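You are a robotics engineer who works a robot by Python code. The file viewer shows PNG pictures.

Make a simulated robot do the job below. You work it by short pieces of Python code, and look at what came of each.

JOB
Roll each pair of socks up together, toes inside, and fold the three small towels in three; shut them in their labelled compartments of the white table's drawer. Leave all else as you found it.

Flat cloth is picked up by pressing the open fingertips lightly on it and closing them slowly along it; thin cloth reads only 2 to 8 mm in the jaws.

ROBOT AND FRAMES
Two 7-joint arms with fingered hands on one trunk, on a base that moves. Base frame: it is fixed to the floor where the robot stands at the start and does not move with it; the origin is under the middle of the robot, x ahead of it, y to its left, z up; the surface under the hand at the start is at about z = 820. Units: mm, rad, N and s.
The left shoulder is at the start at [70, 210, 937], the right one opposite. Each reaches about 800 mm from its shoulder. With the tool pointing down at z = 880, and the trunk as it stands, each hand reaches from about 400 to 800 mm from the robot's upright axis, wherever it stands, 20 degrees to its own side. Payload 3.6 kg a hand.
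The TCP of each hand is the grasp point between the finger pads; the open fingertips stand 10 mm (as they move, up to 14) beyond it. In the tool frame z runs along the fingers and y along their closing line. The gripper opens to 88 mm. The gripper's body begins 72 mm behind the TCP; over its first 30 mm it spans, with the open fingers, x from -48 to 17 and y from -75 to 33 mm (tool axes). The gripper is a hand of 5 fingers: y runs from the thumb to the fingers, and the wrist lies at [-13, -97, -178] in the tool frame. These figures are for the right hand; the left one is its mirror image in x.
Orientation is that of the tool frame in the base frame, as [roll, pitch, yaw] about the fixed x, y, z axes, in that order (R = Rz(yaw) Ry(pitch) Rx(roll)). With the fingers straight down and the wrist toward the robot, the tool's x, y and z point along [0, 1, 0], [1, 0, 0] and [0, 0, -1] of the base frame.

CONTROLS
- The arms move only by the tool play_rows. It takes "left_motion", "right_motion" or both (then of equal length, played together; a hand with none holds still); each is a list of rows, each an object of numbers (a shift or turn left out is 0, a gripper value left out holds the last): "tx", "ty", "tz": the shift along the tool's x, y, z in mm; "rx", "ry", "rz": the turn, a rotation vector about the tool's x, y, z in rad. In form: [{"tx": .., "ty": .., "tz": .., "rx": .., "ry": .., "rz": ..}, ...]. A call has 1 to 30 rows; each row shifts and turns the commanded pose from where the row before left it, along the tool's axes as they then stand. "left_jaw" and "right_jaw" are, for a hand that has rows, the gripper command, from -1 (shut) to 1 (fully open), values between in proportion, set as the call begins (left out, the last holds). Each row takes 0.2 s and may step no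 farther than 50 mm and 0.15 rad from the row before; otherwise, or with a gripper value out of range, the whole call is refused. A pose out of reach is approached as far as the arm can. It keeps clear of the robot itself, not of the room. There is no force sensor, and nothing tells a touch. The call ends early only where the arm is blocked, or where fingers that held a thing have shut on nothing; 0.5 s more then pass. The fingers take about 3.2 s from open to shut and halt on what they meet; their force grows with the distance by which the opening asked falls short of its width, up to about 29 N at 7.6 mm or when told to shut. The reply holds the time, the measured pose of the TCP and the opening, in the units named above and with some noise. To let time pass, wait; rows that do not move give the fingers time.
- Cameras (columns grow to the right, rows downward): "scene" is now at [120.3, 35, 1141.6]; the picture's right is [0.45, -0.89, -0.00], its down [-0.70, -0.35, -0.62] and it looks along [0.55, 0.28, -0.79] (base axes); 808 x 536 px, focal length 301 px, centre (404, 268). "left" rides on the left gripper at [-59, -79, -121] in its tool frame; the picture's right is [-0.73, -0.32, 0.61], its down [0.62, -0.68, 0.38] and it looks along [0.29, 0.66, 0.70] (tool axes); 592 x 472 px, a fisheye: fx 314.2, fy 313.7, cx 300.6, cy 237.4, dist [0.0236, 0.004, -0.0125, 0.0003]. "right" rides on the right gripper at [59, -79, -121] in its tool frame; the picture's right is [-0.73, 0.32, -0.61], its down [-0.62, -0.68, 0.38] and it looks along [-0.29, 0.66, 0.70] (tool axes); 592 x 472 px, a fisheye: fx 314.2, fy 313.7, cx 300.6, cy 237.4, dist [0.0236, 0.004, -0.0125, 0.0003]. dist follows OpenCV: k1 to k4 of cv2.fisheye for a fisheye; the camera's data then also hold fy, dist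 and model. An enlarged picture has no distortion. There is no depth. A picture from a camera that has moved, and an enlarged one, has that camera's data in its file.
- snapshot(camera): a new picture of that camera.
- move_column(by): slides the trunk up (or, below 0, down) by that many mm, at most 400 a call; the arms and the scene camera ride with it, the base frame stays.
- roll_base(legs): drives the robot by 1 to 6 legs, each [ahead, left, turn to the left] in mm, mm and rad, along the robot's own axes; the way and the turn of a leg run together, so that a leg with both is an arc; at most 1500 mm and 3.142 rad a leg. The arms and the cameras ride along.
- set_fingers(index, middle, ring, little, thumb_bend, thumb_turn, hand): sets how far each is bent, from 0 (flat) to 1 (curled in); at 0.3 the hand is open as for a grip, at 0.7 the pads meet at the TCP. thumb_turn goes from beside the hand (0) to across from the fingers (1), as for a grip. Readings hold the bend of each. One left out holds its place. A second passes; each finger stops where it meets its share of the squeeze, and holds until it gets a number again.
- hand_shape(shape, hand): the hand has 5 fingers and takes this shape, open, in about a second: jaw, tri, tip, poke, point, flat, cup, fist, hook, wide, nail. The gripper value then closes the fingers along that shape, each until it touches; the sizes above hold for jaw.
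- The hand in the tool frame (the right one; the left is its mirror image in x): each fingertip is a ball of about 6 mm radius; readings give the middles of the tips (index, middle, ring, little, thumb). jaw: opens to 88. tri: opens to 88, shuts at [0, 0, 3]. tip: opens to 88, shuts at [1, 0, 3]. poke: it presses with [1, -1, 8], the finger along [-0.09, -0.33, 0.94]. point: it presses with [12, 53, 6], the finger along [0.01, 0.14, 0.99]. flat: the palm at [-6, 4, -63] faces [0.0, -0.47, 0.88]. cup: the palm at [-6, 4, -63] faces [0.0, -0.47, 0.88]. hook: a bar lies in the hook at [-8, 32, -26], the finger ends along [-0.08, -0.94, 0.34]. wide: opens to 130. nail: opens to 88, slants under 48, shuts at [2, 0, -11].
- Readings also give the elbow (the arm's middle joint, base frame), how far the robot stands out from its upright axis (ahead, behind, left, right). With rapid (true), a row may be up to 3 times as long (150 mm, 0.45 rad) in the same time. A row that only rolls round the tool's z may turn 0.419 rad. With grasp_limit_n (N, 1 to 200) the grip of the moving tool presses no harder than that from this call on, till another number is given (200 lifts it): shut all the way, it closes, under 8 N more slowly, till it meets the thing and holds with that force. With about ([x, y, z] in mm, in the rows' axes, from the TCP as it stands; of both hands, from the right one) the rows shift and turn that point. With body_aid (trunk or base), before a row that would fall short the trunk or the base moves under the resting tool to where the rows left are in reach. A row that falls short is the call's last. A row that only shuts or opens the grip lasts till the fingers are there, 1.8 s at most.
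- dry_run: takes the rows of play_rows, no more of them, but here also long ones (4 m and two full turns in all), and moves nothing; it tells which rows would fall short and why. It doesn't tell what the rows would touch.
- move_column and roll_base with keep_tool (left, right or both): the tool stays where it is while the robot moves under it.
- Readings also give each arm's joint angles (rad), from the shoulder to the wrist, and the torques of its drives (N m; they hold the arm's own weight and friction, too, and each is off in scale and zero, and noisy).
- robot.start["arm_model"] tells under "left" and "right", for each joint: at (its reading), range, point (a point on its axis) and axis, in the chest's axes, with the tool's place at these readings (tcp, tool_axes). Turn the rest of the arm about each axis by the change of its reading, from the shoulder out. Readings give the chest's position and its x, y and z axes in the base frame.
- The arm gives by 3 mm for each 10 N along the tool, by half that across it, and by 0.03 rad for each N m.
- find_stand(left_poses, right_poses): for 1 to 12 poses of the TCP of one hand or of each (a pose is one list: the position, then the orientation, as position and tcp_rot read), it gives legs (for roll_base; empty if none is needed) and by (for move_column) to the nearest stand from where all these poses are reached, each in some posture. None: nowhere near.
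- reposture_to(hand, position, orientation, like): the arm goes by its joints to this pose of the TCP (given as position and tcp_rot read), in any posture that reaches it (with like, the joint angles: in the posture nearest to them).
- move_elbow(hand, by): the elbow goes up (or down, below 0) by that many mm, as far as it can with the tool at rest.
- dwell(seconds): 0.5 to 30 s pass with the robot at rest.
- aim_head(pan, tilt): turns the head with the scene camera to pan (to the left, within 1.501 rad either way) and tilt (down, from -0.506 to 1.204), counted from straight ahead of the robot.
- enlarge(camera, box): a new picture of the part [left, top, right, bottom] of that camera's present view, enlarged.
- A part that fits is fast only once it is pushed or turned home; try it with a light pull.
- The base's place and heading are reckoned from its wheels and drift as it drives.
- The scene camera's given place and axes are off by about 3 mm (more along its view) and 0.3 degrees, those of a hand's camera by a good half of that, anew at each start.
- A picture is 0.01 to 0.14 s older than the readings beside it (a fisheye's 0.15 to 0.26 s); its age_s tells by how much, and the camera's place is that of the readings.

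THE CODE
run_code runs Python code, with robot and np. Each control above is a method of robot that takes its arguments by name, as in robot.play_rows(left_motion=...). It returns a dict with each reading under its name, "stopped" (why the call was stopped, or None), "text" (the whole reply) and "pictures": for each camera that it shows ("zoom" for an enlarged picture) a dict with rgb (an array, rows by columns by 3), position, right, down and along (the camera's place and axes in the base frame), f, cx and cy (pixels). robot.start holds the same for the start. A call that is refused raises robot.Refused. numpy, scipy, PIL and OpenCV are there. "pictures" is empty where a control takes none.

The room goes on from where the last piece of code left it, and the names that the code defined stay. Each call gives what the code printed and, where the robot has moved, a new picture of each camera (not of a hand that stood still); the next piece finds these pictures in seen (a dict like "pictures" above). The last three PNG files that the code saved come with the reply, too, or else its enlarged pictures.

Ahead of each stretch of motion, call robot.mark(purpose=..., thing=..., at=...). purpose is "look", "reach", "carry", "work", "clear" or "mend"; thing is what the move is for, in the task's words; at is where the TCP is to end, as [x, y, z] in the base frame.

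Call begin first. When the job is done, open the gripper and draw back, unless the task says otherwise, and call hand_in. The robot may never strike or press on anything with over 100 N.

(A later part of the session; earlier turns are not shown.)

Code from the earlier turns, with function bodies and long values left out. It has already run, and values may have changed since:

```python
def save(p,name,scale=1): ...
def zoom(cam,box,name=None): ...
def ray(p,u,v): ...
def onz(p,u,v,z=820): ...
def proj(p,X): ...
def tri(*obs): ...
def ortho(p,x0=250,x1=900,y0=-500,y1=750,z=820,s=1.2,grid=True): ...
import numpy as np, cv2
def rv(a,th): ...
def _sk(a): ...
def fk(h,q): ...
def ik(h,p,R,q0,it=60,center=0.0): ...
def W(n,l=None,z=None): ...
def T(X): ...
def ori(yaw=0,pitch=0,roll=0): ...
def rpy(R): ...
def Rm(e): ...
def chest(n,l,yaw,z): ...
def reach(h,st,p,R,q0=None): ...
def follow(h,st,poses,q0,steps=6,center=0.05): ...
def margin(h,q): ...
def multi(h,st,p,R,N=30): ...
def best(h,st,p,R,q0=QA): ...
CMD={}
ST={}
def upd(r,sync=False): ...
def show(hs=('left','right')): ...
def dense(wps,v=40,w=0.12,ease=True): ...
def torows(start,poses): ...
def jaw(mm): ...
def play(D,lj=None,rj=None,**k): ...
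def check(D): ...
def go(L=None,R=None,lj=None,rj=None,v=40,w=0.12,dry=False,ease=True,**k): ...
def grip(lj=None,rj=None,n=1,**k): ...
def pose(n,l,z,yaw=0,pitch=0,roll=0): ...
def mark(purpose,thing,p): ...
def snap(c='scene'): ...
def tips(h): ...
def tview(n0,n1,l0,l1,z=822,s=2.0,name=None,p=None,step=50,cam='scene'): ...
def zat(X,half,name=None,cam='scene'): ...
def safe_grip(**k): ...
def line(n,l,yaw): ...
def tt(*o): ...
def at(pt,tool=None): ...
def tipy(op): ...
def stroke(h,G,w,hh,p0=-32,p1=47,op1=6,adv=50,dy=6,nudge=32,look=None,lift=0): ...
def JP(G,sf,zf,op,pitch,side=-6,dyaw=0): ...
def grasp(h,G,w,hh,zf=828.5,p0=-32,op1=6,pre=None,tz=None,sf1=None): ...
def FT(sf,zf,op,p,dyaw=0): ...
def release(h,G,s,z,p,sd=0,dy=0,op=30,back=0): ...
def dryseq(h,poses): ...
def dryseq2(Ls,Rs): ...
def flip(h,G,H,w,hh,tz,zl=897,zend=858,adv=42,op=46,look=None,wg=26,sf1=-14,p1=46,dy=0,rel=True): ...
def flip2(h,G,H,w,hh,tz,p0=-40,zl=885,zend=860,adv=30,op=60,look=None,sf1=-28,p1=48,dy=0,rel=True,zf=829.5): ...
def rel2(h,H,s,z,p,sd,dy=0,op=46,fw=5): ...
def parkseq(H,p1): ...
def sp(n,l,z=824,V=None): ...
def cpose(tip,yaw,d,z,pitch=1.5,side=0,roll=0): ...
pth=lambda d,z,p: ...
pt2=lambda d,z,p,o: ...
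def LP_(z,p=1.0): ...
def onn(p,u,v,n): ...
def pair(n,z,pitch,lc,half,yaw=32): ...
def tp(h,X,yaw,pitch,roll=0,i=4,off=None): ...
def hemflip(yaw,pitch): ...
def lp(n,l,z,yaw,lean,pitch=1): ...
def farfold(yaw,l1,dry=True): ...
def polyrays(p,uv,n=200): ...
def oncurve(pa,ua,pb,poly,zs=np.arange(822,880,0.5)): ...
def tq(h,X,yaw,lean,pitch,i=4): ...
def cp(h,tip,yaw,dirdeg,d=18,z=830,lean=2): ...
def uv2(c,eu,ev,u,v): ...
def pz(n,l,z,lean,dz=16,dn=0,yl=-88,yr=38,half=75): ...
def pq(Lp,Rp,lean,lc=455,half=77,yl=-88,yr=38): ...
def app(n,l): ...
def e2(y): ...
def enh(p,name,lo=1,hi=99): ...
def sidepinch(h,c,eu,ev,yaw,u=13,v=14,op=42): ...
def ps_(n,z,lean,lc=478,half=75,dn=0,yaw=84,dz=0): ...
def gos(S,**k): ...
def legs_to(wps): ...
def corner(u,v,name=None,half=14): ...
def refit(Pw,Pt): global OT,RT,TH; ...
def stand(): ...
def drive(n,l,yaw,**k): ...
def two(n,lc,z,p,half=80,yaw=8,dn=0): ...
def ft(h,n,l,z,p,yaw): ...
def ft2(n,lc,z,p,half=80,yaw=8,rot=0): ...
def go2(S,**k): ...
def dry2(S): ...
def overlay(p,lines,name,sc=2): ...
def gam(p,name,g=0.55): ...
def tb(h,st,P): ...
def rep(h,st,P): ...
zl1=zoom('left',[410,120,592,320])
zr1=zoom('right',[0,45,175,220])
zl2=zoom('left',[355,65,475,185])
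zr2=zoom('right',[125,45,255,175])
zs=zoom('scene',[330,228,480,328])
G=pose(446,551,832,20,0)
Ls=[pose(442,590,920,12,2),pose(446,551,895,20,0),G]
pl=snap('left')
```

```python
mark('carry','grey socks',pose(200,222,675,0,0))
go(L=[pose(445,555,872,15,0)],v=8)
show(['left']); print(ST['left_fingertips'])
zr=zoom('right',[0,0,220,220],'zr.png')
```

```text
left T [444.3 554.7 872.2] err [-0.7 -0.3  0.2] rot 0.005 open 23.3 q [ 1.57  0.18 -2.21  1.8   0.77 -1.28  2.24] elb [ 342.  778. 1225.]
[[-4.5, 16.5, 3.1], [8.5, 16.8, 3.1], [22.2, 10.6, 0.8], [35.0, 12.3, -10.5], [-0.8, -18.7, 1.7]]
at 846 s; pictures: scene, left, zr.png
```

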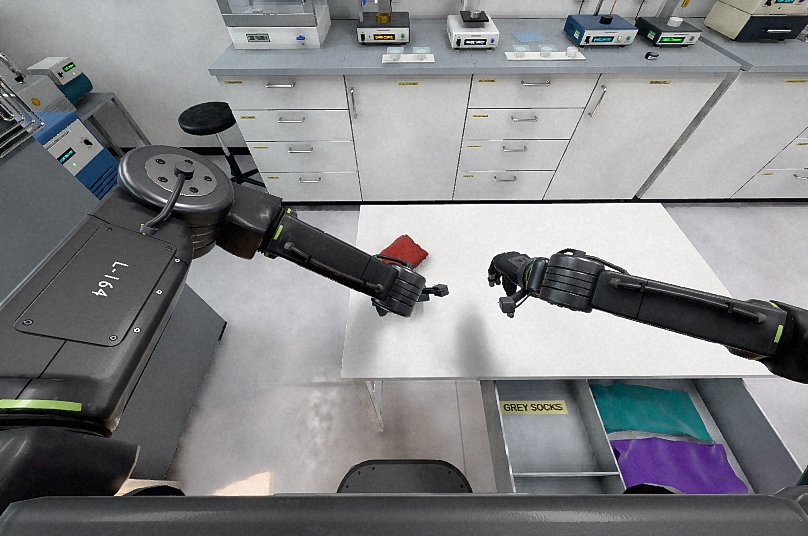

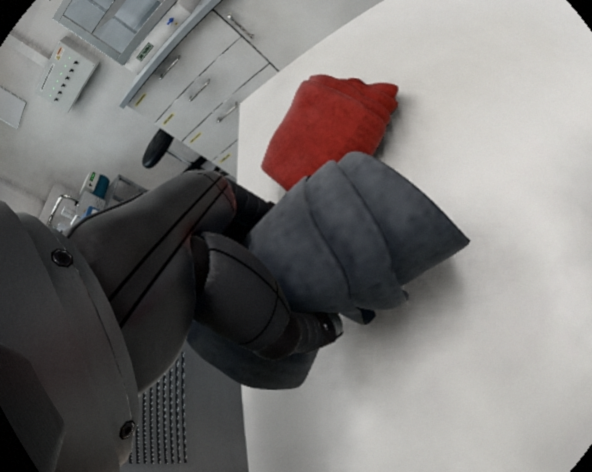

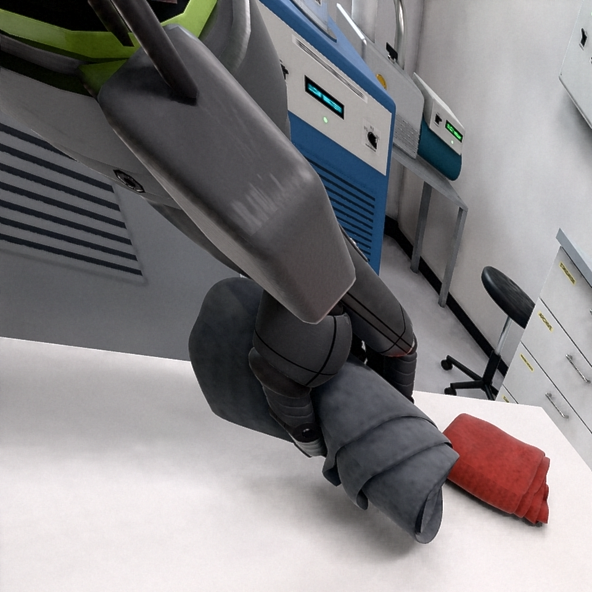

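```python
Ls=[pose(430,600,915,8,3),pose(400,700,930,0,8),pose(400,700,930,0,8)]
Rs=[pose(450,365,930,20,4),pose(540,470,920,33,1),pose(576,544,895,38,0)]
print(dryseq2(Ls,Rs+[pose(576,544,832,38,0)]))
mark('reach','red socks',pose(576,544,832,38,0))
go(L=Ls,R=Rs,lj=21,rj=88,v=22,grasp_limit_n=8)
show(); print(ST['left_fingertips']); print(ST['right_fingertips']); print(tips('right').round(0))
```

```text
every row is in reach
left T [398.8 700.8 929.9] err [-1.2  0.8 -0.1] rot 0.006 open 15.8 q [ 1.7   0.84 -2.34  2.35  0.28 -1.24  1.99] elb [ 259.  960. 1250.]
right T [575.1 545.  895.3] err [-0.9  1.   0.3] rot 0.006 open 82.1 q [ 1.18  0.3  -1.48  1.24  0.99 -0.81  0.38] elb [ 311.  261. 1129.]
[[-5.0, 14.8, 4.9], [8.9, 14.1, 2.9], [22.6, 8.9, -0.3], [35.1, 9.2, -9.0], [-0.5, -16.5, 3.7]]
[[5.2, 46.2, 3.0], [-9.1, 49.8, 3.0], [-22.7, 50.0, -0.3], [-36.3, 48.1, -15.9], [0.6, -50.2, 0.7]]
[[608. 577. 892.]
 [620. 568. 892.]
 [629. 558. 895.]
 [635. 546. 911.]
 [535. 515. 895.]]
at 850 s; pictures: scene, right, left
```

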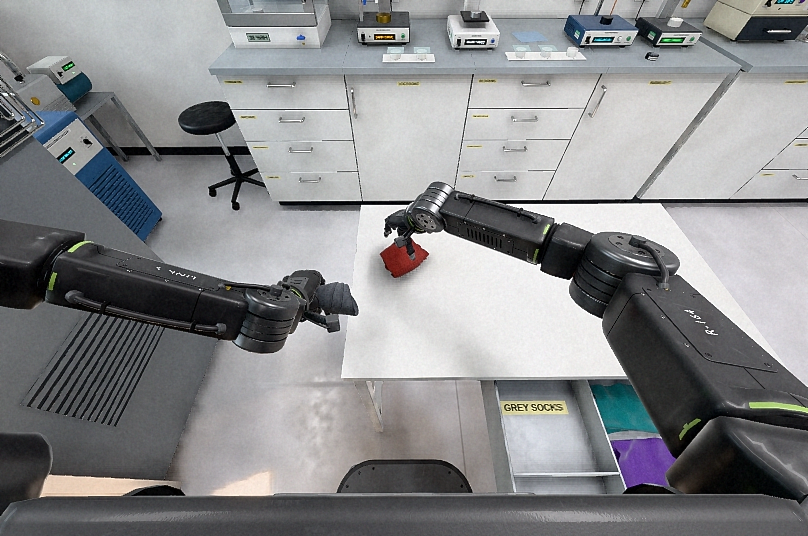

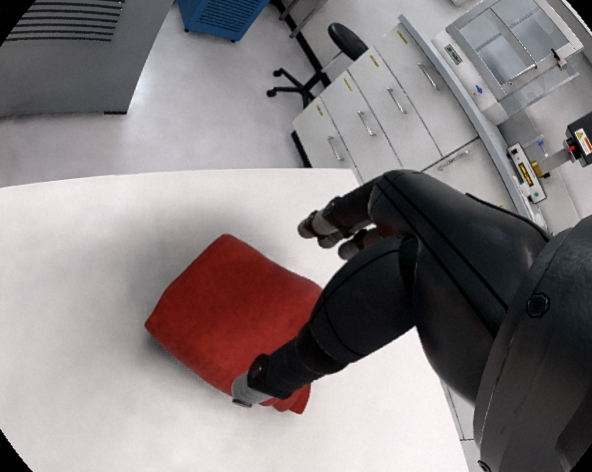

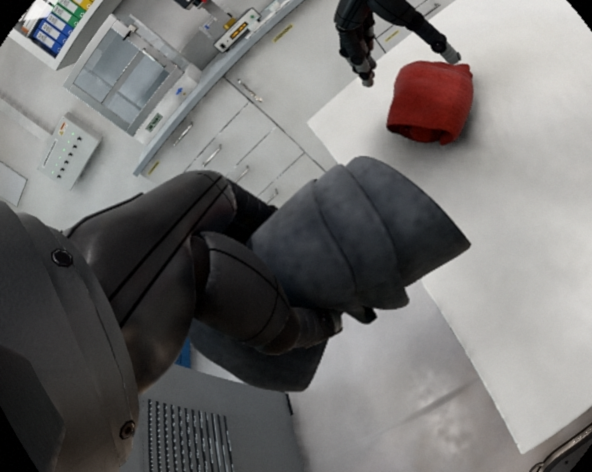

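```python
tp_=tips('right'); Ln=[((t[0],t[1],829),(t[0],t[1],885),c) for t,c in zip(tp_,['yellow','cyan','blue','white','lime'])]
zl=zoom('left',[330,20,490,180]); overlay(zl,Ln,'ol.png',1)
zs=zoom('scene',[360,210,456,290]); overlay(zs,Ln,'os.png',1)
zr=zoom('right',[120,200,360,440]); overlay(zr,Ln,'or.png',1)
```

```text
at 851 s; pictures: ol.png, os.png, or.png
```

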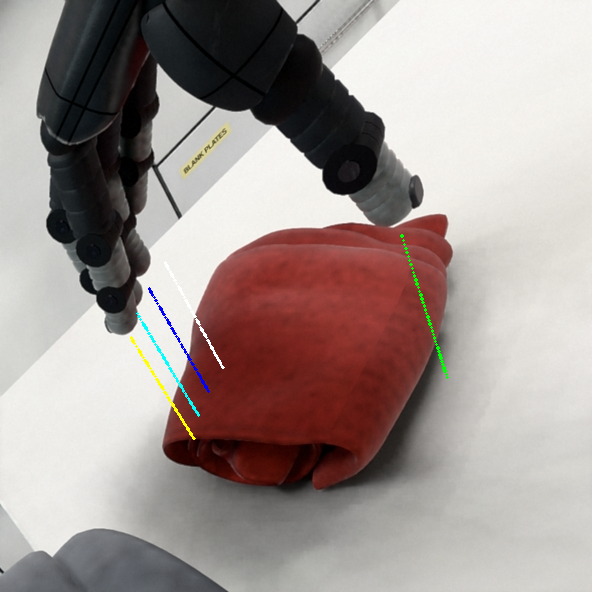

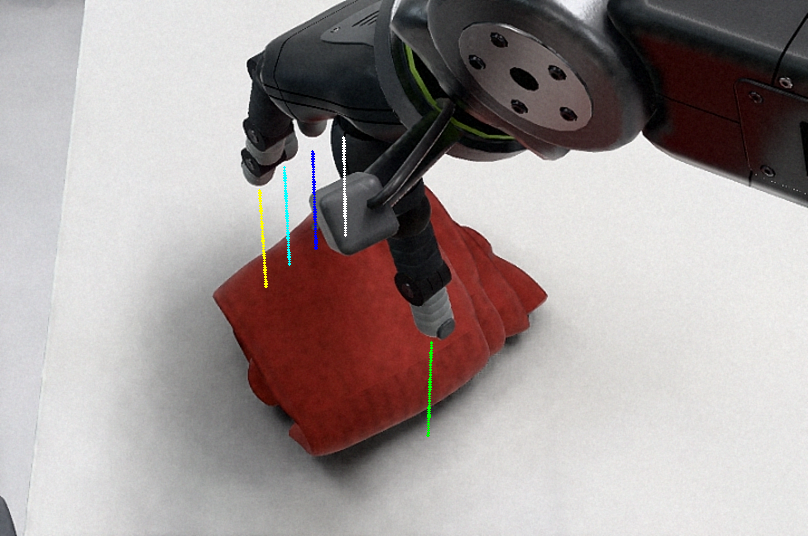

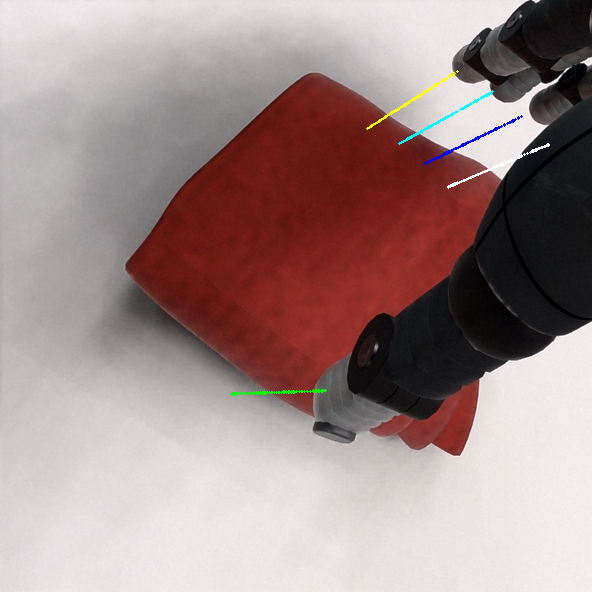

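```python
go(R=[pose(576.5,544,832,38,0)],v=11)
show(['right'])
safe_grip(rj=23,grasp_limit_n=8)
print(ST['right_fingertips'],ST['right_opening'])
mark('carry','red socks',pose(30,222,675,30,0))
go(R=[pose(576,544,872,38,0)],v=8)
print(ST['right_fingertips'],ST['right_opening'])
zl=zoom('left',[330,0,500,170],'zl.png')
```

```text
right T [576.5 545.  832.5] err [-0.   1.   0.5] rot 0.005 open 82.1 q [ 1.09  0.23 -1.52  1.06  0.99 -0.67  0.32] elb [ 304.  283. 1103.]
[[5.0, 16.2, 3.3], [-8.6, 15.1, 2.9], [-24.6, 12.3, 1.3], [-36.5, 14.6, -10.3], [-0.4, -16.2, 1.2]] 21.6
[[4.8, 15.3, 3.8], [-8.6, 15.1, 2.9], [-23.2, 11.4, -0.3], [-35.3, 11.0, -10.1], [0.0, -18.6, 3.6]] 18.7
at 857 s; pictures: scene, right, zl.png
```

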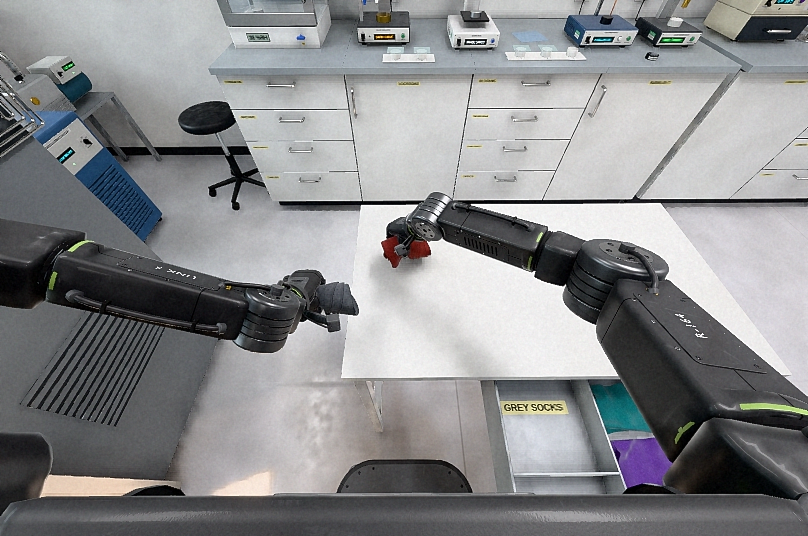

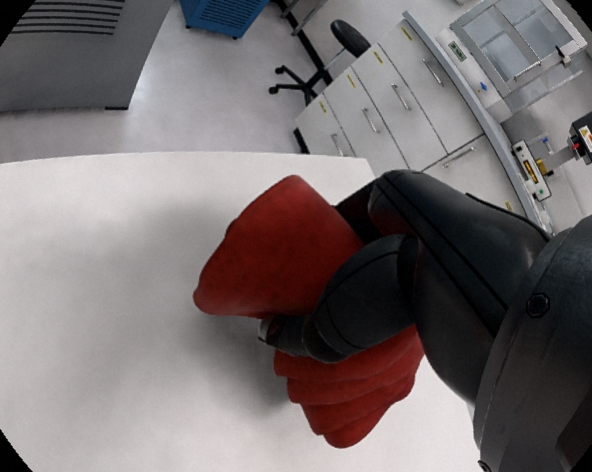

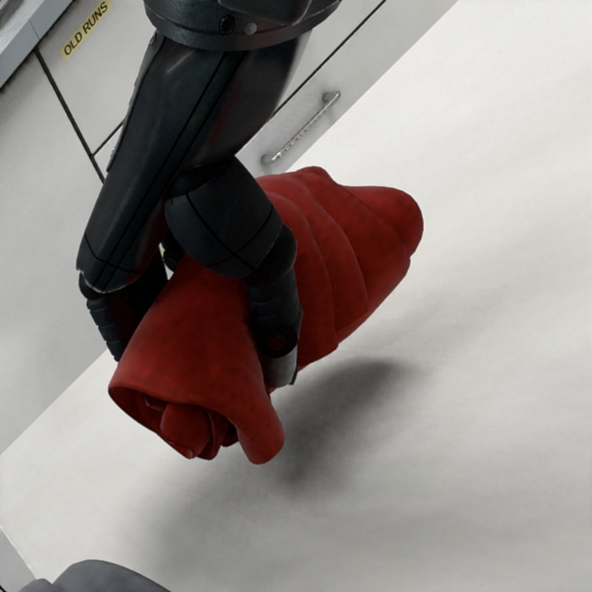

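```python
go(R=[pose(530,490,910,33,2),pose(410,410,915,22,6)],v=25)
upd(robot.roll_base(legs=legs_to([(-280,520,0),(-300,165,0)])),True)
print(stand()); show(); print(ST['left_fingertips'],ST['right_fingertips'])
```

```text
(-297.8, 158.1, 0.26, 1242.3)
left T [136.7 322.7 930.1] err [0. 0. 0.] rot 0.000 open 15.8 q [ 1.69  0.83 -2.33  2.35  0.27 -1.24  1.99] elb [  -4.  581. 1249.]
right T [149.9  33.9 915.8] err [0. 0. 0.] rot 0.000 open 18.5 q [ 0.93  0.97 -1.44  2.23  0.39 -1.03  1.09] elb [ -65. -289. 1127.]
[[-5.0, 14.8, 4.9], [8.9, 14.1, 2.9], [22.6, 8.9, -0.3], [35.1, 9.2, -9.0], [-0.5, -16.5, 3.7]] [[4.8, 15.3, 3.8], [-8.6, 15.1, 2.9], [-23.2, 11.4, -0.3], [-35.3, 11.0, -10.1], [0.0, -18.6, 3.6]]
at 867 s; pictures: scene, right, left
```

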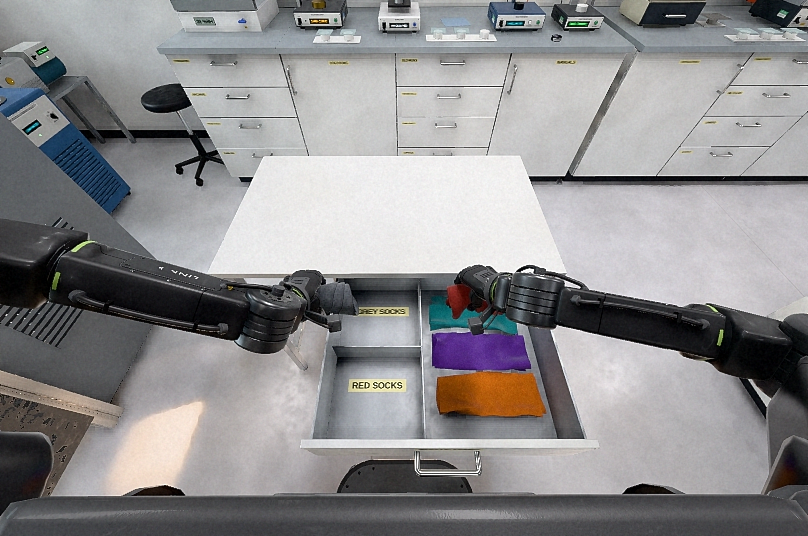

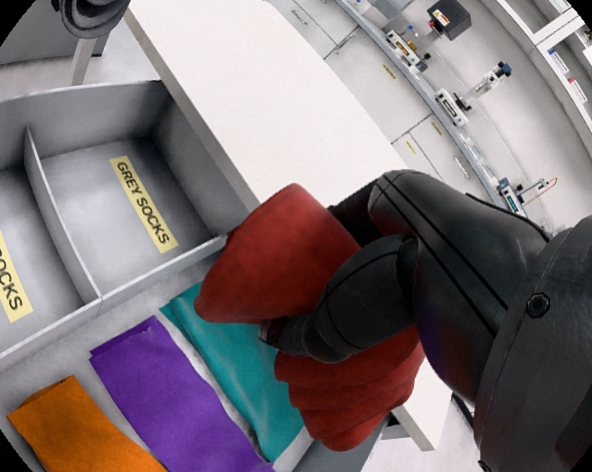

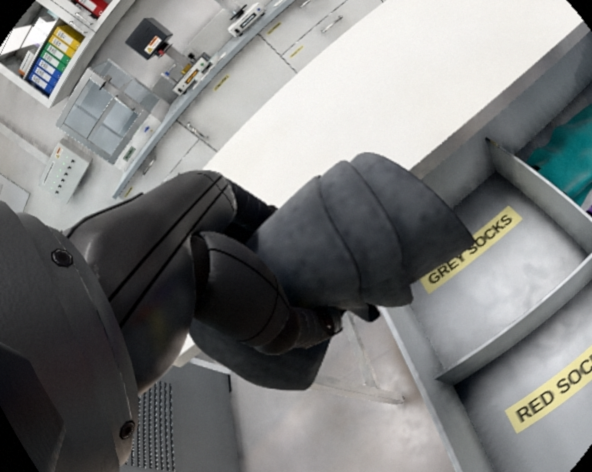

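```python
zd=zoom('scene',[290,265,470,455],'zd.png')
zl=zoom('left',[400,120,592,420],'zl.png')
```

```text
at 867 s; pictures: zd.png, zl.png
```

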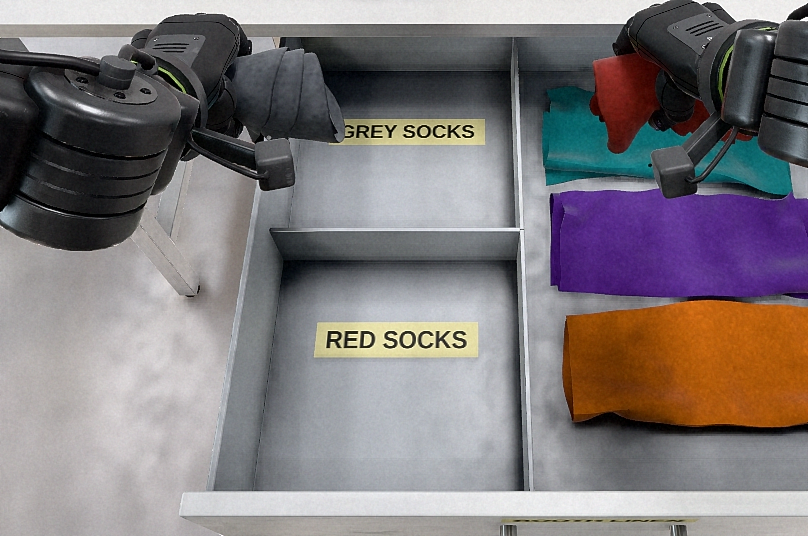

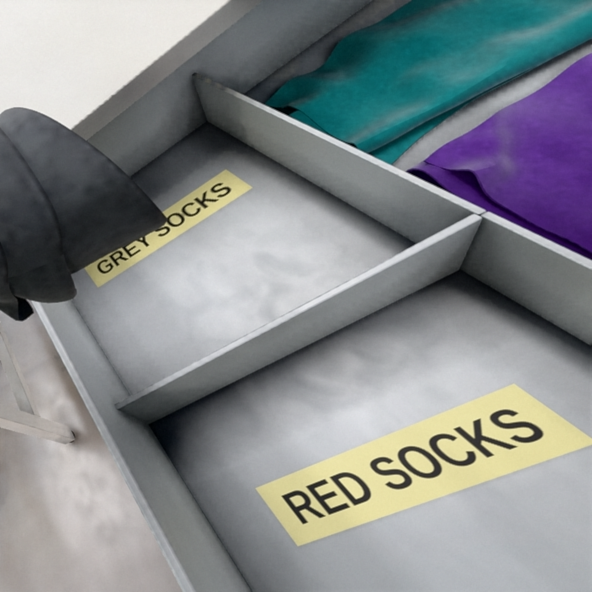

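```python
for nm,u,v,z in [('cross top L',270,229,729),('cross top R',521,230,729),('floor L',283,261,661),('floor R',516,261,661),('back R',511,71,661),('panel inner L',183,492,793.5),('panel inner',700,491,793.5),('table edge',400,25,820.5)]:
    print(nm,T(onz(zd,u,v,z)).round(1))
print(tt((zd,270,229),(zl,117,407)),tt((zd,283,261),(zl,148,424)))
print('grey tip',tt((zd,344,141),(zl,167,221)))
```

```text
cross top L [127.6 336.5 729. ]
cross top R [127.3 114.6 729. ]
floor L [124.1 336.6 661. ]
floor R [124.7 116.3 661. ]
back R [337.9 115.7 661. ]
panel inner L [-84.6 351.7 793.5]
panel inner [-83.    3.9 793.5]
table edge [284.3 223.7 820.5]
(array([123.1, 331.4, 740.5]), [2.2, 2.2]) (array([123.1, 333.5, 665. ]), [2.3, 2.3])
grey tip (array([111.5, 246.2, 922. ]), [0.1, 0.1])
at 867 s; pictures: none, as the robot has not moved
```

```python
Ls=[pose(190,262,860,0,6),pose(212,243,770,0,3),pose(216,243,692,0,1),pose(205,243,673,0,0)]
mark('carry','grey socks',Ls[-1])
Rw=pose(150,0,915,20,6)
print(dryseq2(Ls,[Rw]))
go(L=Ls,R=[Rw]*4,v=[25,28,20,6]); show()
zd=zoom('scene',[290,265,470,455],'zd.png')
```

```text
every row is in reach
left T [206.  243.1 674.4] err [1.  0.1 1.4] rot 0.006 open 15.8 q [ 1.02  0.29 -2.14  1.21  0.22 -0.79  1.96] elb [  21.  431. 1071.]
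right T [150.1   1.1 915.3] err [0.1 1.1 0.3] rot 0.005 open 18.5 q [ 0.91  1.06 -1.42  2.24  0.39 -0.98  1.09] elb [ -85. -307. 1139.]
at 871 s; pictures: scene, right, left, zd.png
```

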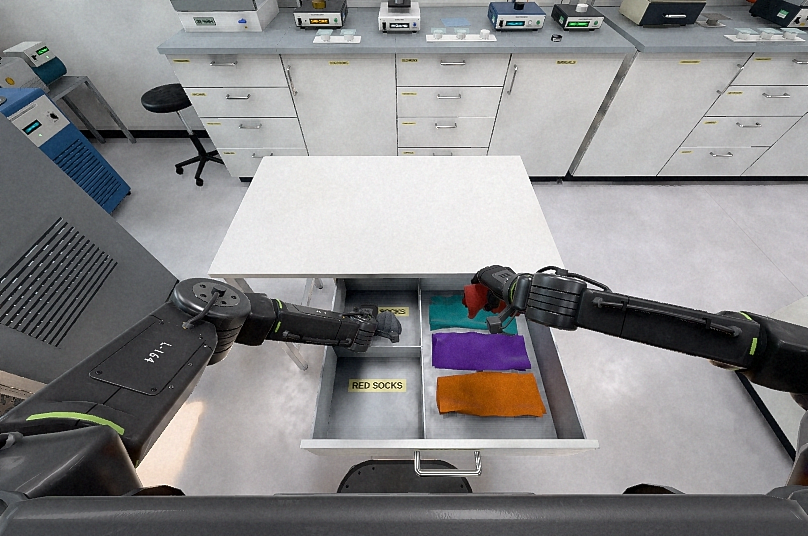

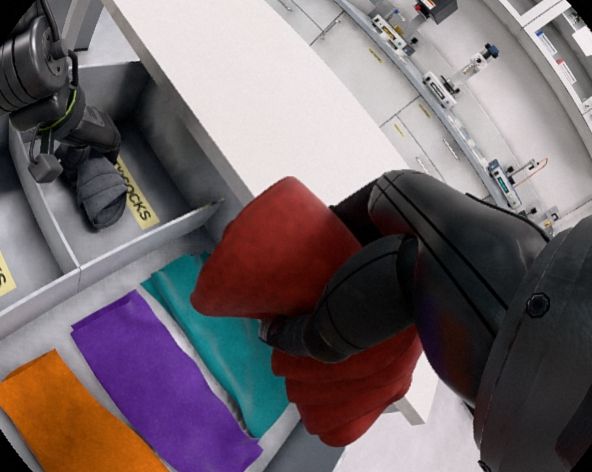

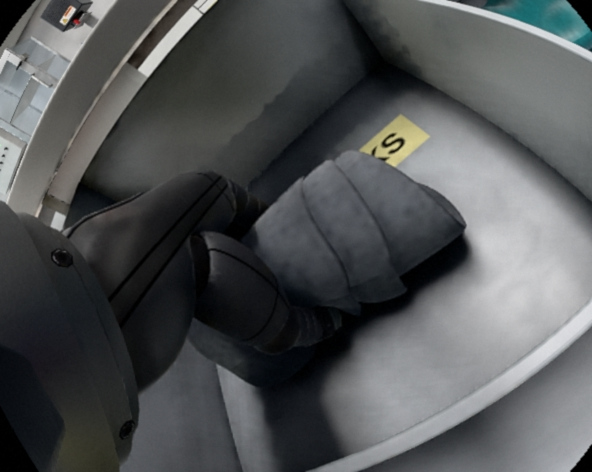

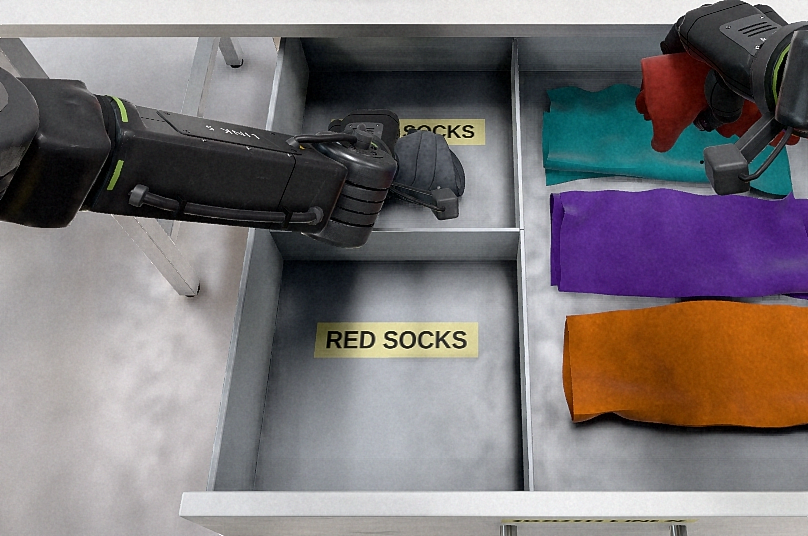

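```python
mark('clear','grey socks',pose(150,440,930,0,8))
safe_grip(lj=88)
print(ST['left_opening'],ST['left_fingertips'])
zr=zoom('right',[20,110,190,280]); gam(zr,'zr.png',0.7)
```

```text
80.0 [[-5.1, 48.9, 2.2], [9.2, 49.6, 3.0], [23.0, 49.8, -0.3], [36.7, 48.2, -15.6], [-0.5, -50.0, 1.3]]
at 873 s; pictures: scene, left, zr.png
```

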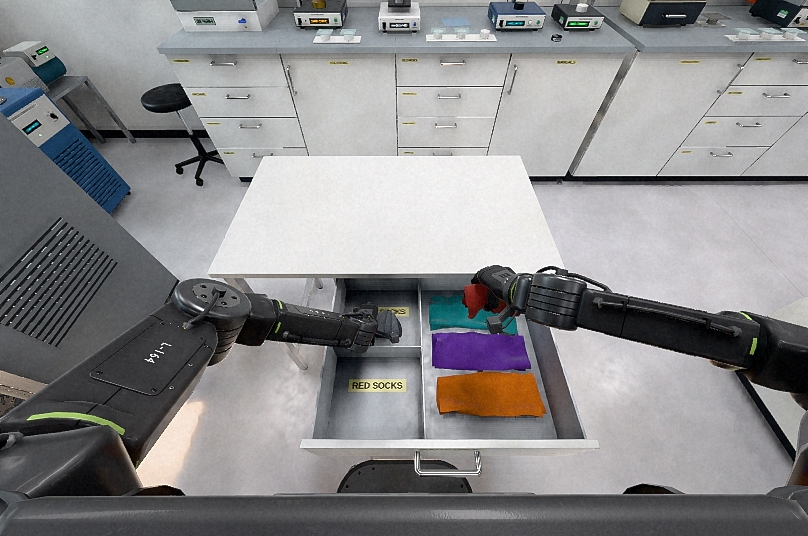

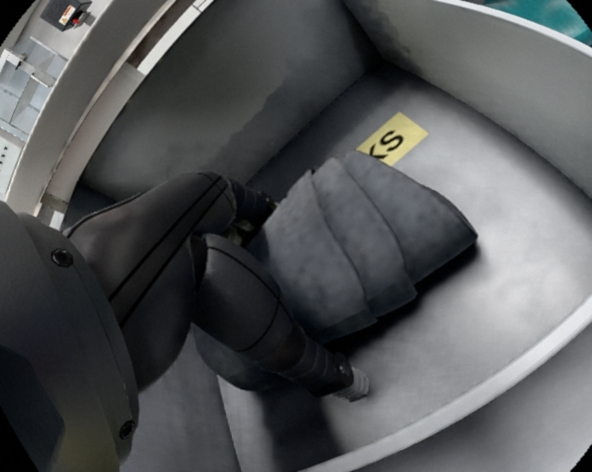

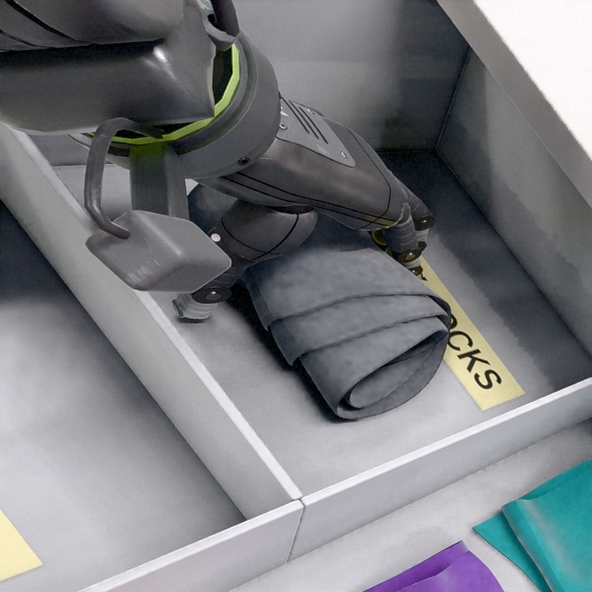

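```python
Ls=[pose(205,243,745,0,0),pose(195,275,850,0,3),pose(150,450,920,0,10)]
go(L=Ls,v=[14,35,42])
Rs=[pose(105,140,890,15,3),pose(58,238,840,10,-2),pose(52,242,692,10,-4),pose(41,242,673,10,-4)]
print(robot.dry_run(right_motion=torows(CMD['right'],Rs))['text'].split('\n')[0])
mark('carry','red socks',Rs[-1])
go(R=Rs,v=[30,25,22,6]); show()
zd=zoom('scene',[290,265,470,455],'zd.png')
```

```text
every row is in reach
left T [149.5 452.5 919.2] err [-0.5  2.5 -0.8] rot 0.006 open 80.0 q [ 1.51  1.36 -2.14  2.24  0.17 -0.84  1.57] elb [-139.  663. 1222.]
right T [ 42.1 244.2 676.2] err [1.1 2.2 3.2] rot 0.006 open 18.3 q [ 0.8   0.   -2.06  1.35  0.17 -1.16  1.87] elb [ -16.  -28. 1020.]
at 884 s; pictures: scene, right, left, zd.png
```

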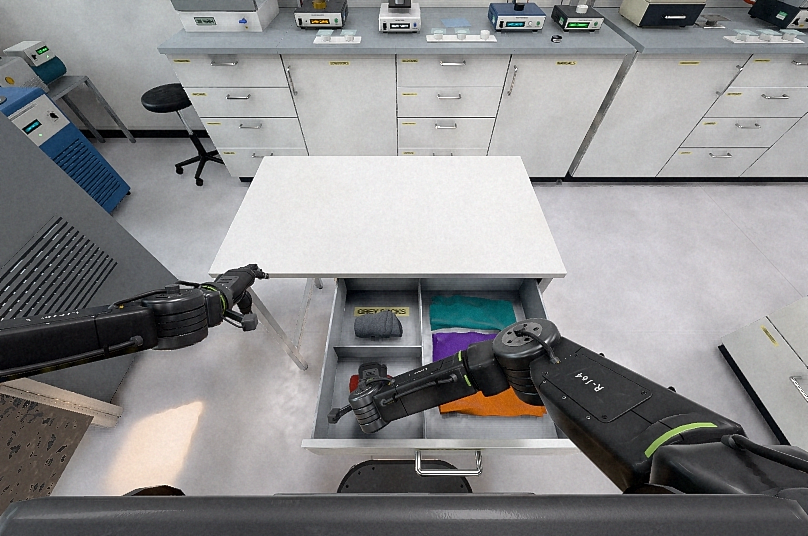

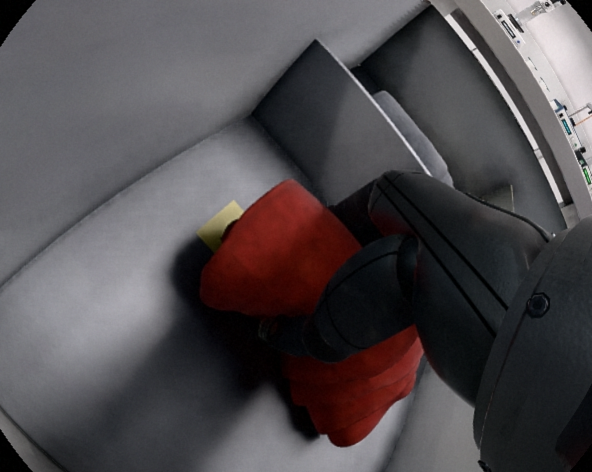

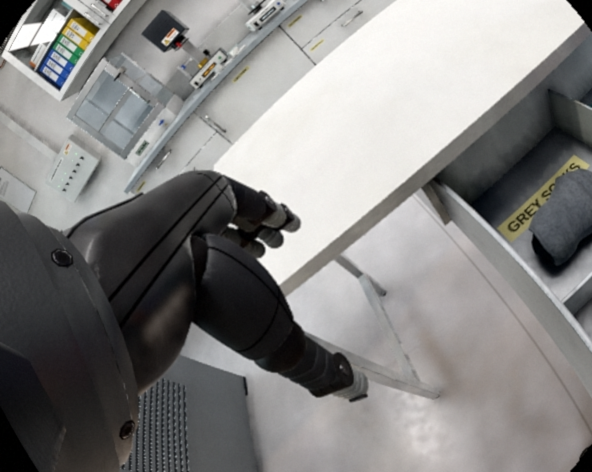

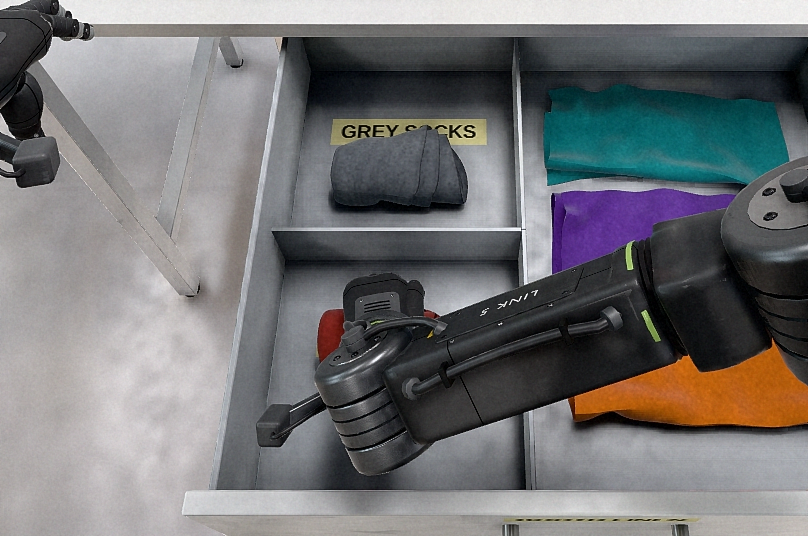

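```python
mark('clear','red socks',pose(90,160,900,10,20))
go(R=[pose(41,242,676,10,-4)],rj=88,v=3)
safe_grip(rj=88)
print(ST['right_opening'],ST['right_fingertips']); show(['right'])
```

```text
80.4 [[5.3, 48.9, 2.3], [-8.6, 50.9, 2.9], [-23.0, 49.7, -0.4], [-36.1, 47.7, -15.7], [0.0, -50.1, 1.1]]
right T [ 41.  244.  676.6] err [-0.   2.   0.6] rot 0.004 open 80.4 q [ 0.8   0.01 -2.06  1.36  0.17 -1.17  1.88] elb [ -15.  -29. 1019.]
at 885 s; pictures: scene, right
```

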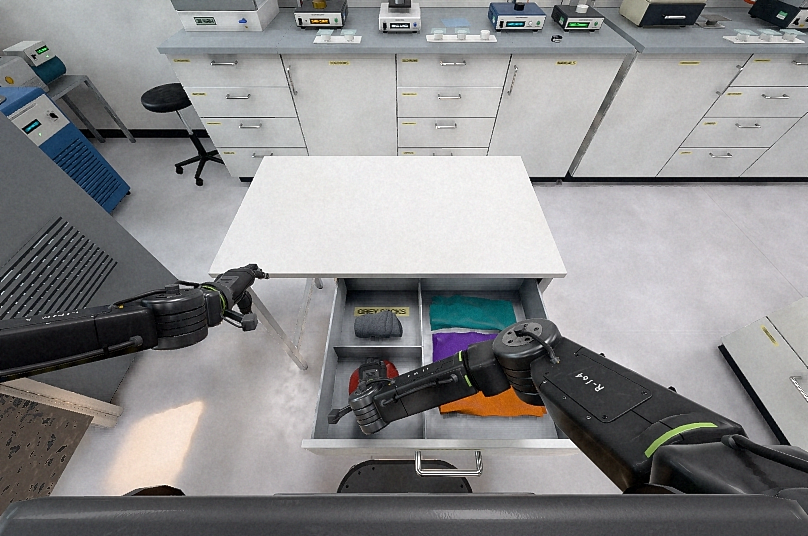

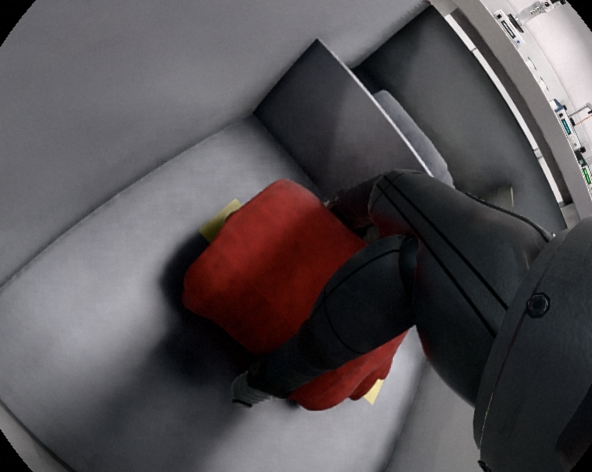

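```python
Rs=[pose(41,242,745,10,-4),pose(55,225,835,8,5),pose(75,70,870,3,40)]
print(robot.dry_run(right_motion=torows(CMD['right'],Rs))['text'].split('\n')[0])
go(R=Rs,v=[14,35,40],w=0.13); show()
zd=zoom('scene',[310,285,450,425],'zd.png')
zr=snap('right'); zl=zoom('left',[480,130,592,300],'zl.png')
```

```text
every row is in reach
left T [149.9 452.6 919.1] err [-0.1  2.6 -0.9] rot 0.006 open 80.0 q [ 1.51  1.35 -2.14  2.24  0.18 -0.83  1.57] elb [-139.  663. 1222.]
right T [ 74.9  72.8 870.5] err [-0.1  2.8  0.5] rot 0.007 open 87.4 q [-0.27  0.53 -0.86  2.16 -1.17 -0.93  1.39] elb [-281. -190.  973.]
at 892 s; pictures: scene, right, zd.png, zl.png
```

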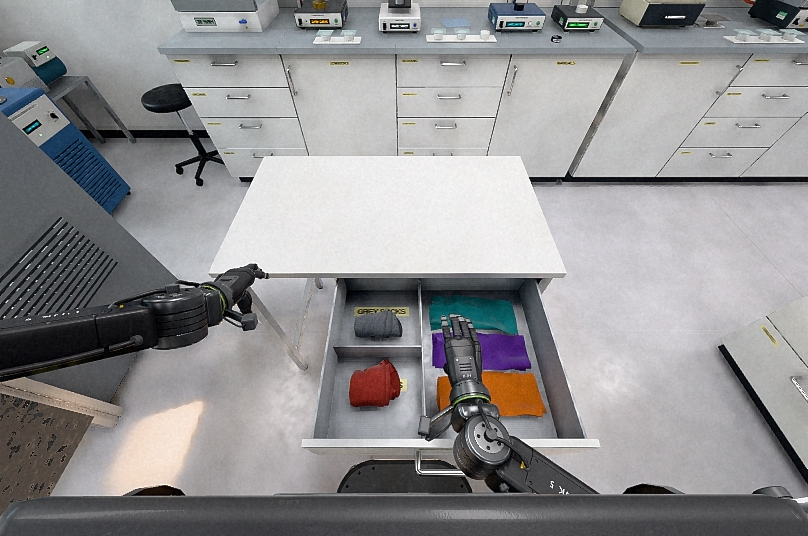

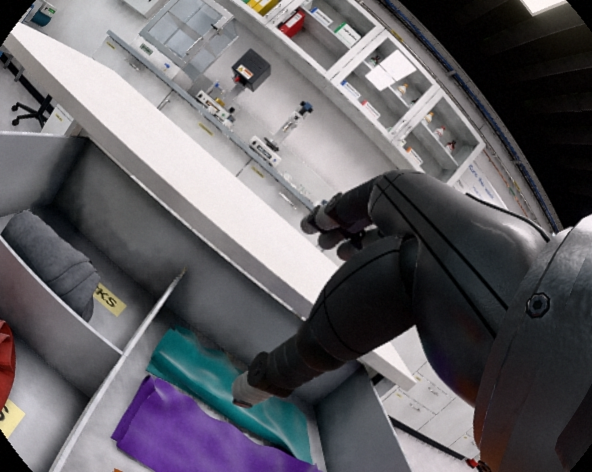

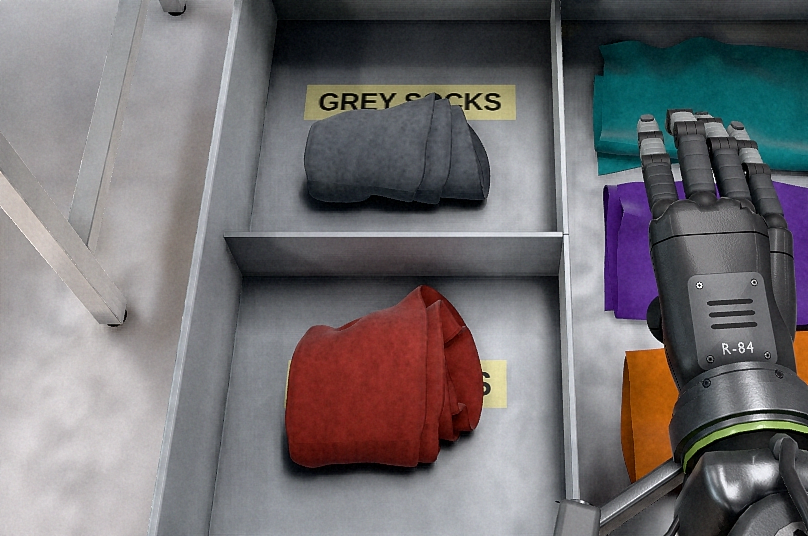

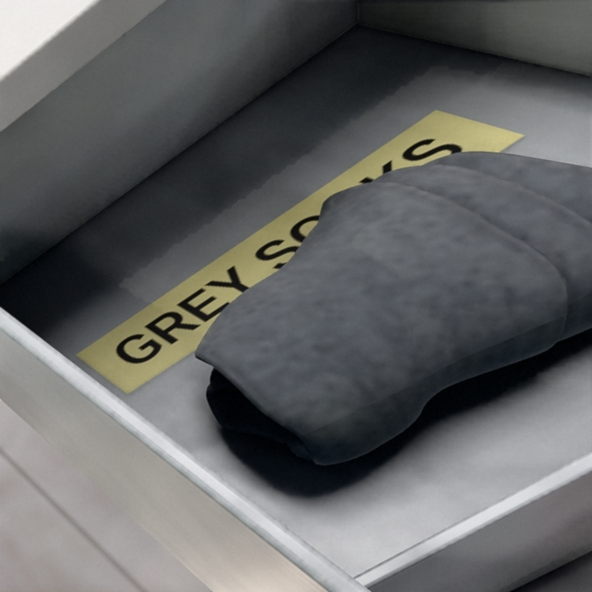

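```python
z1=zoom('scene',[335,350,425,415]); gam(z1,'z1.png',0.7)
z2=zoom('right',[0,290,110,440]); gam(z2,'z2.png',0.7)
for nm,u,v in [('near',300,470),('far',300,150)]: pass
print(proj(snap('left'),W(40,230,700)))
```

```text
[672.19 311.92]
at 894 s; pictures: z1.png, z2.png
```

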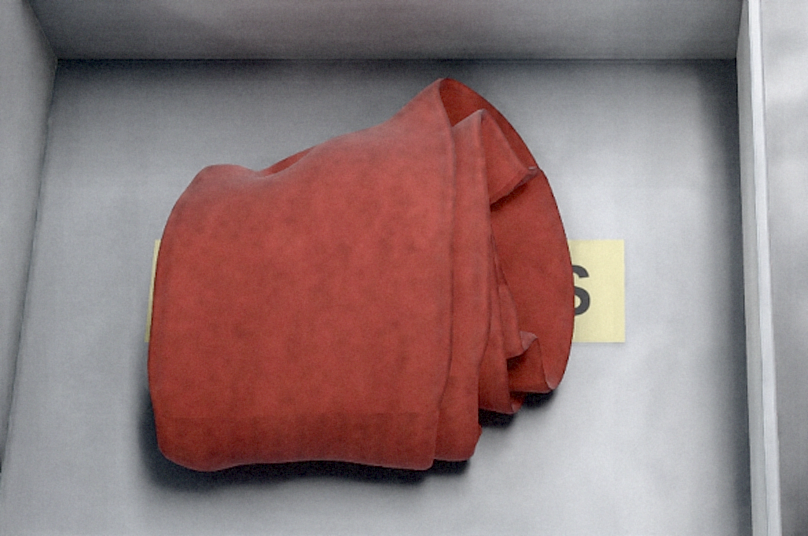

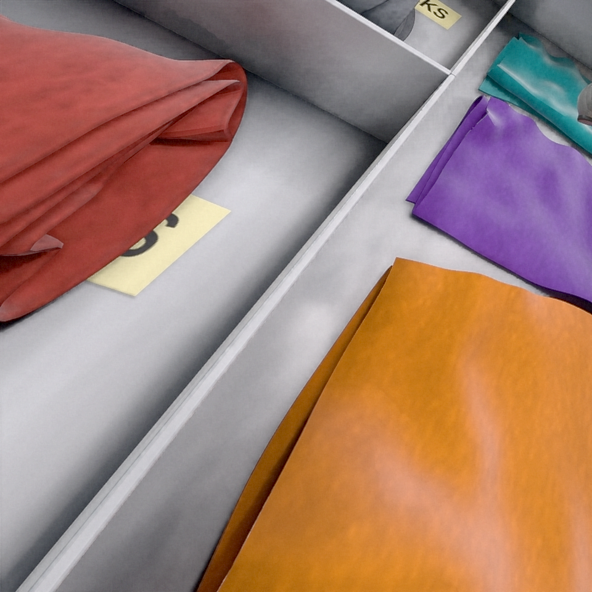

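```python
print('far right top',tt((z1,445,80),(z2,236,62)),'2nd',tt((z1,483,111),(z2,238,84)),'toe',tt((z1,535,170),(z2,229,134)))
print('near right tip',tt((z1,553,388),(z2,2,320)),'inner tip',tt((z1,533,335),(z2,63,244)))
for u,v in [(160,455),(432,468),(205,166),(320,142),(300,462)]: print(T(onz(z1,u,v,680)).round(0))
z3=zoom('right',[0,300,70,400]); gam(z3,'z3.png',0.6)
```

```text
far right top (array([108.6, 210. , 682.6]), [2.1, 2.1]) 2nd (array([ 98.4, 197.8, 684. ]), [2.1, 2.1]) toe (array([ 84.3, 181.2, 672.6]), [1.6, 1.6])
near right tip (array([ 20.4, 174.3, 670.2]), [1.7, 1.7]) inner tip (array([ 32.2, 180.3, 682.6]), [1.6, 1.6])
[  1. 286. 680.]
[ -2. 208. 680.]
[ 84. 281. 680.]
[ 91. 247. 680.]
[ -1. 246. 680.]
at 896 s; pictures: z3.png
```

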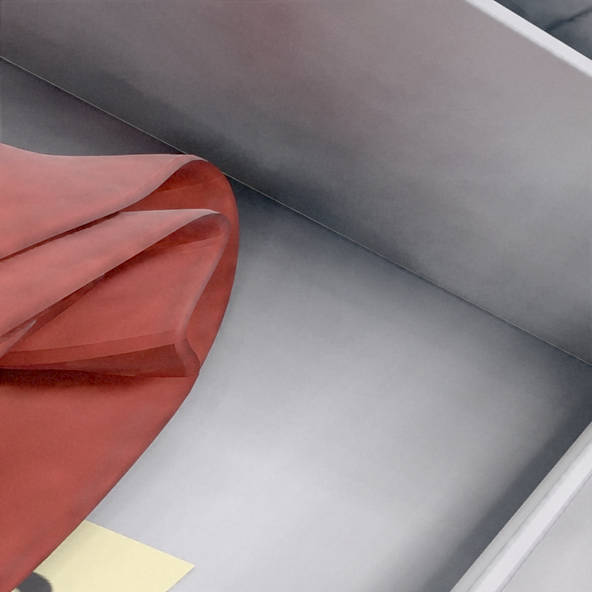

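```python
p0=robot.start['pictures']['scene']; save(p0,'p0.png')
z4=zoom('scene',[380,355,412,410]); gam(z4,'z4.png',0.6)
z5=zoom('right',[0,345,50,425]); gam(z5,'z5.png',0.55)
import os; print(sorted(os.listdir('.'))[-60:])
```

```text
['.link', '.mark', '.new', '.shown', 'a.png', 'b.png', 'c.png', 'c1.png', 'c2.png', 'd.png', 'f.png', 'lib1.py', 'lib2.py', 'now.json', 'ol.png', 'or.png', 'os.png', 'p0.png', 'pics', 'pl.png', 'pr.png', 'printed.txt', 's.png', 'scene.png', 't.png', 'tv.png', 'z1.png', 'z2.png', 'z3.png', 'z4.png', 'z5.png', 'za.png', 'zb.png', 'zc.png', 'zd.png', 'zh0.png', 'zh1.png', 'zl.png', 'zl1.png', 'zl2.png', 'zr.png', 'zr1.png', 'zr2.png', 'zs.png', 'zt.png', 'zz.png']
at 898 s; pictures: p0.png, z4.png, z5.png
```

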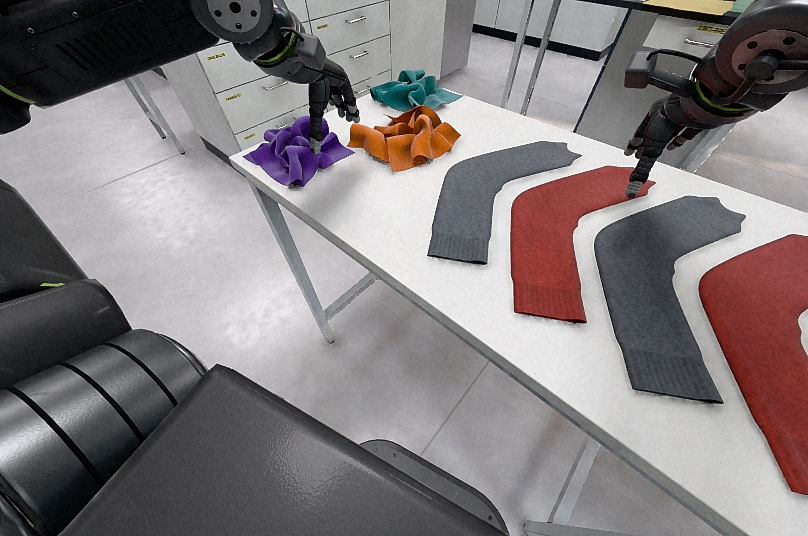

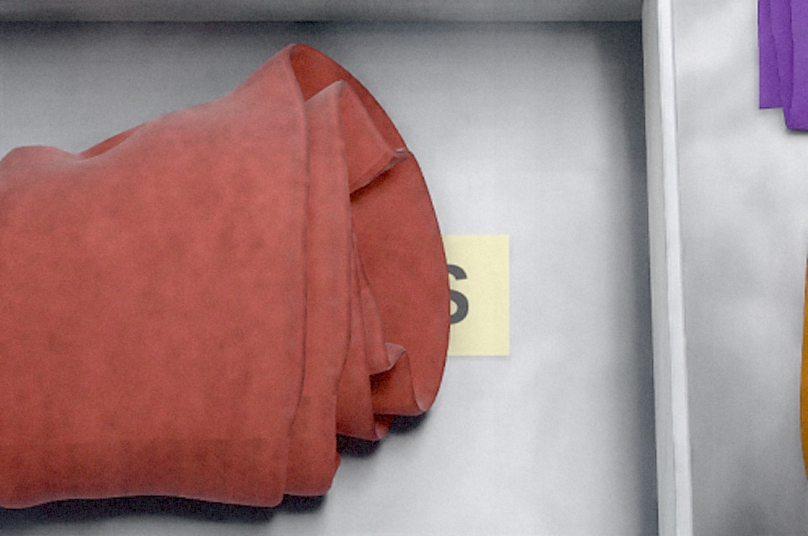

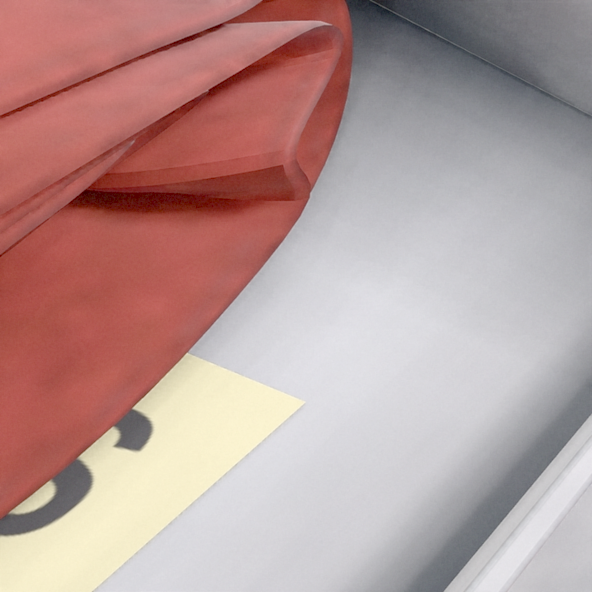

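```python
P=np.array([onz(p0,u,v,822) for u,v in [(549,318),(543,235),(560,198),(600,183),(648,182)]])
print(np.linalg.norm(np.diff(P,axis=0),axis=1).round(0), np.linalg.norm(P[0]-P[-1]).round(0), np.linalg.norm(onz(p0,514,312,822)-onz(p0,586,322,822)).round(0))
P=np.array([onz(p0,u,v,822) for u,v in [(458,260),(465,195),(485,170),(530,157),(578,152)]])
print(np.linalg.norm(np.diff(P,axis=0),axis=1).round(0))
s=snap('scene')
z6=zoom('scene',[345,295,415,345]); gam(z6,'z6.png',0.6)
z7=zoom('right',[0,200,130,330]); gam(z7,'z7.png',0.6)
```

```text
[142. 100.  92.  85.] 368.0 83.0
[144.  85. 102.  99.]
at 901 s; pictures: z6.png, z7.png
```

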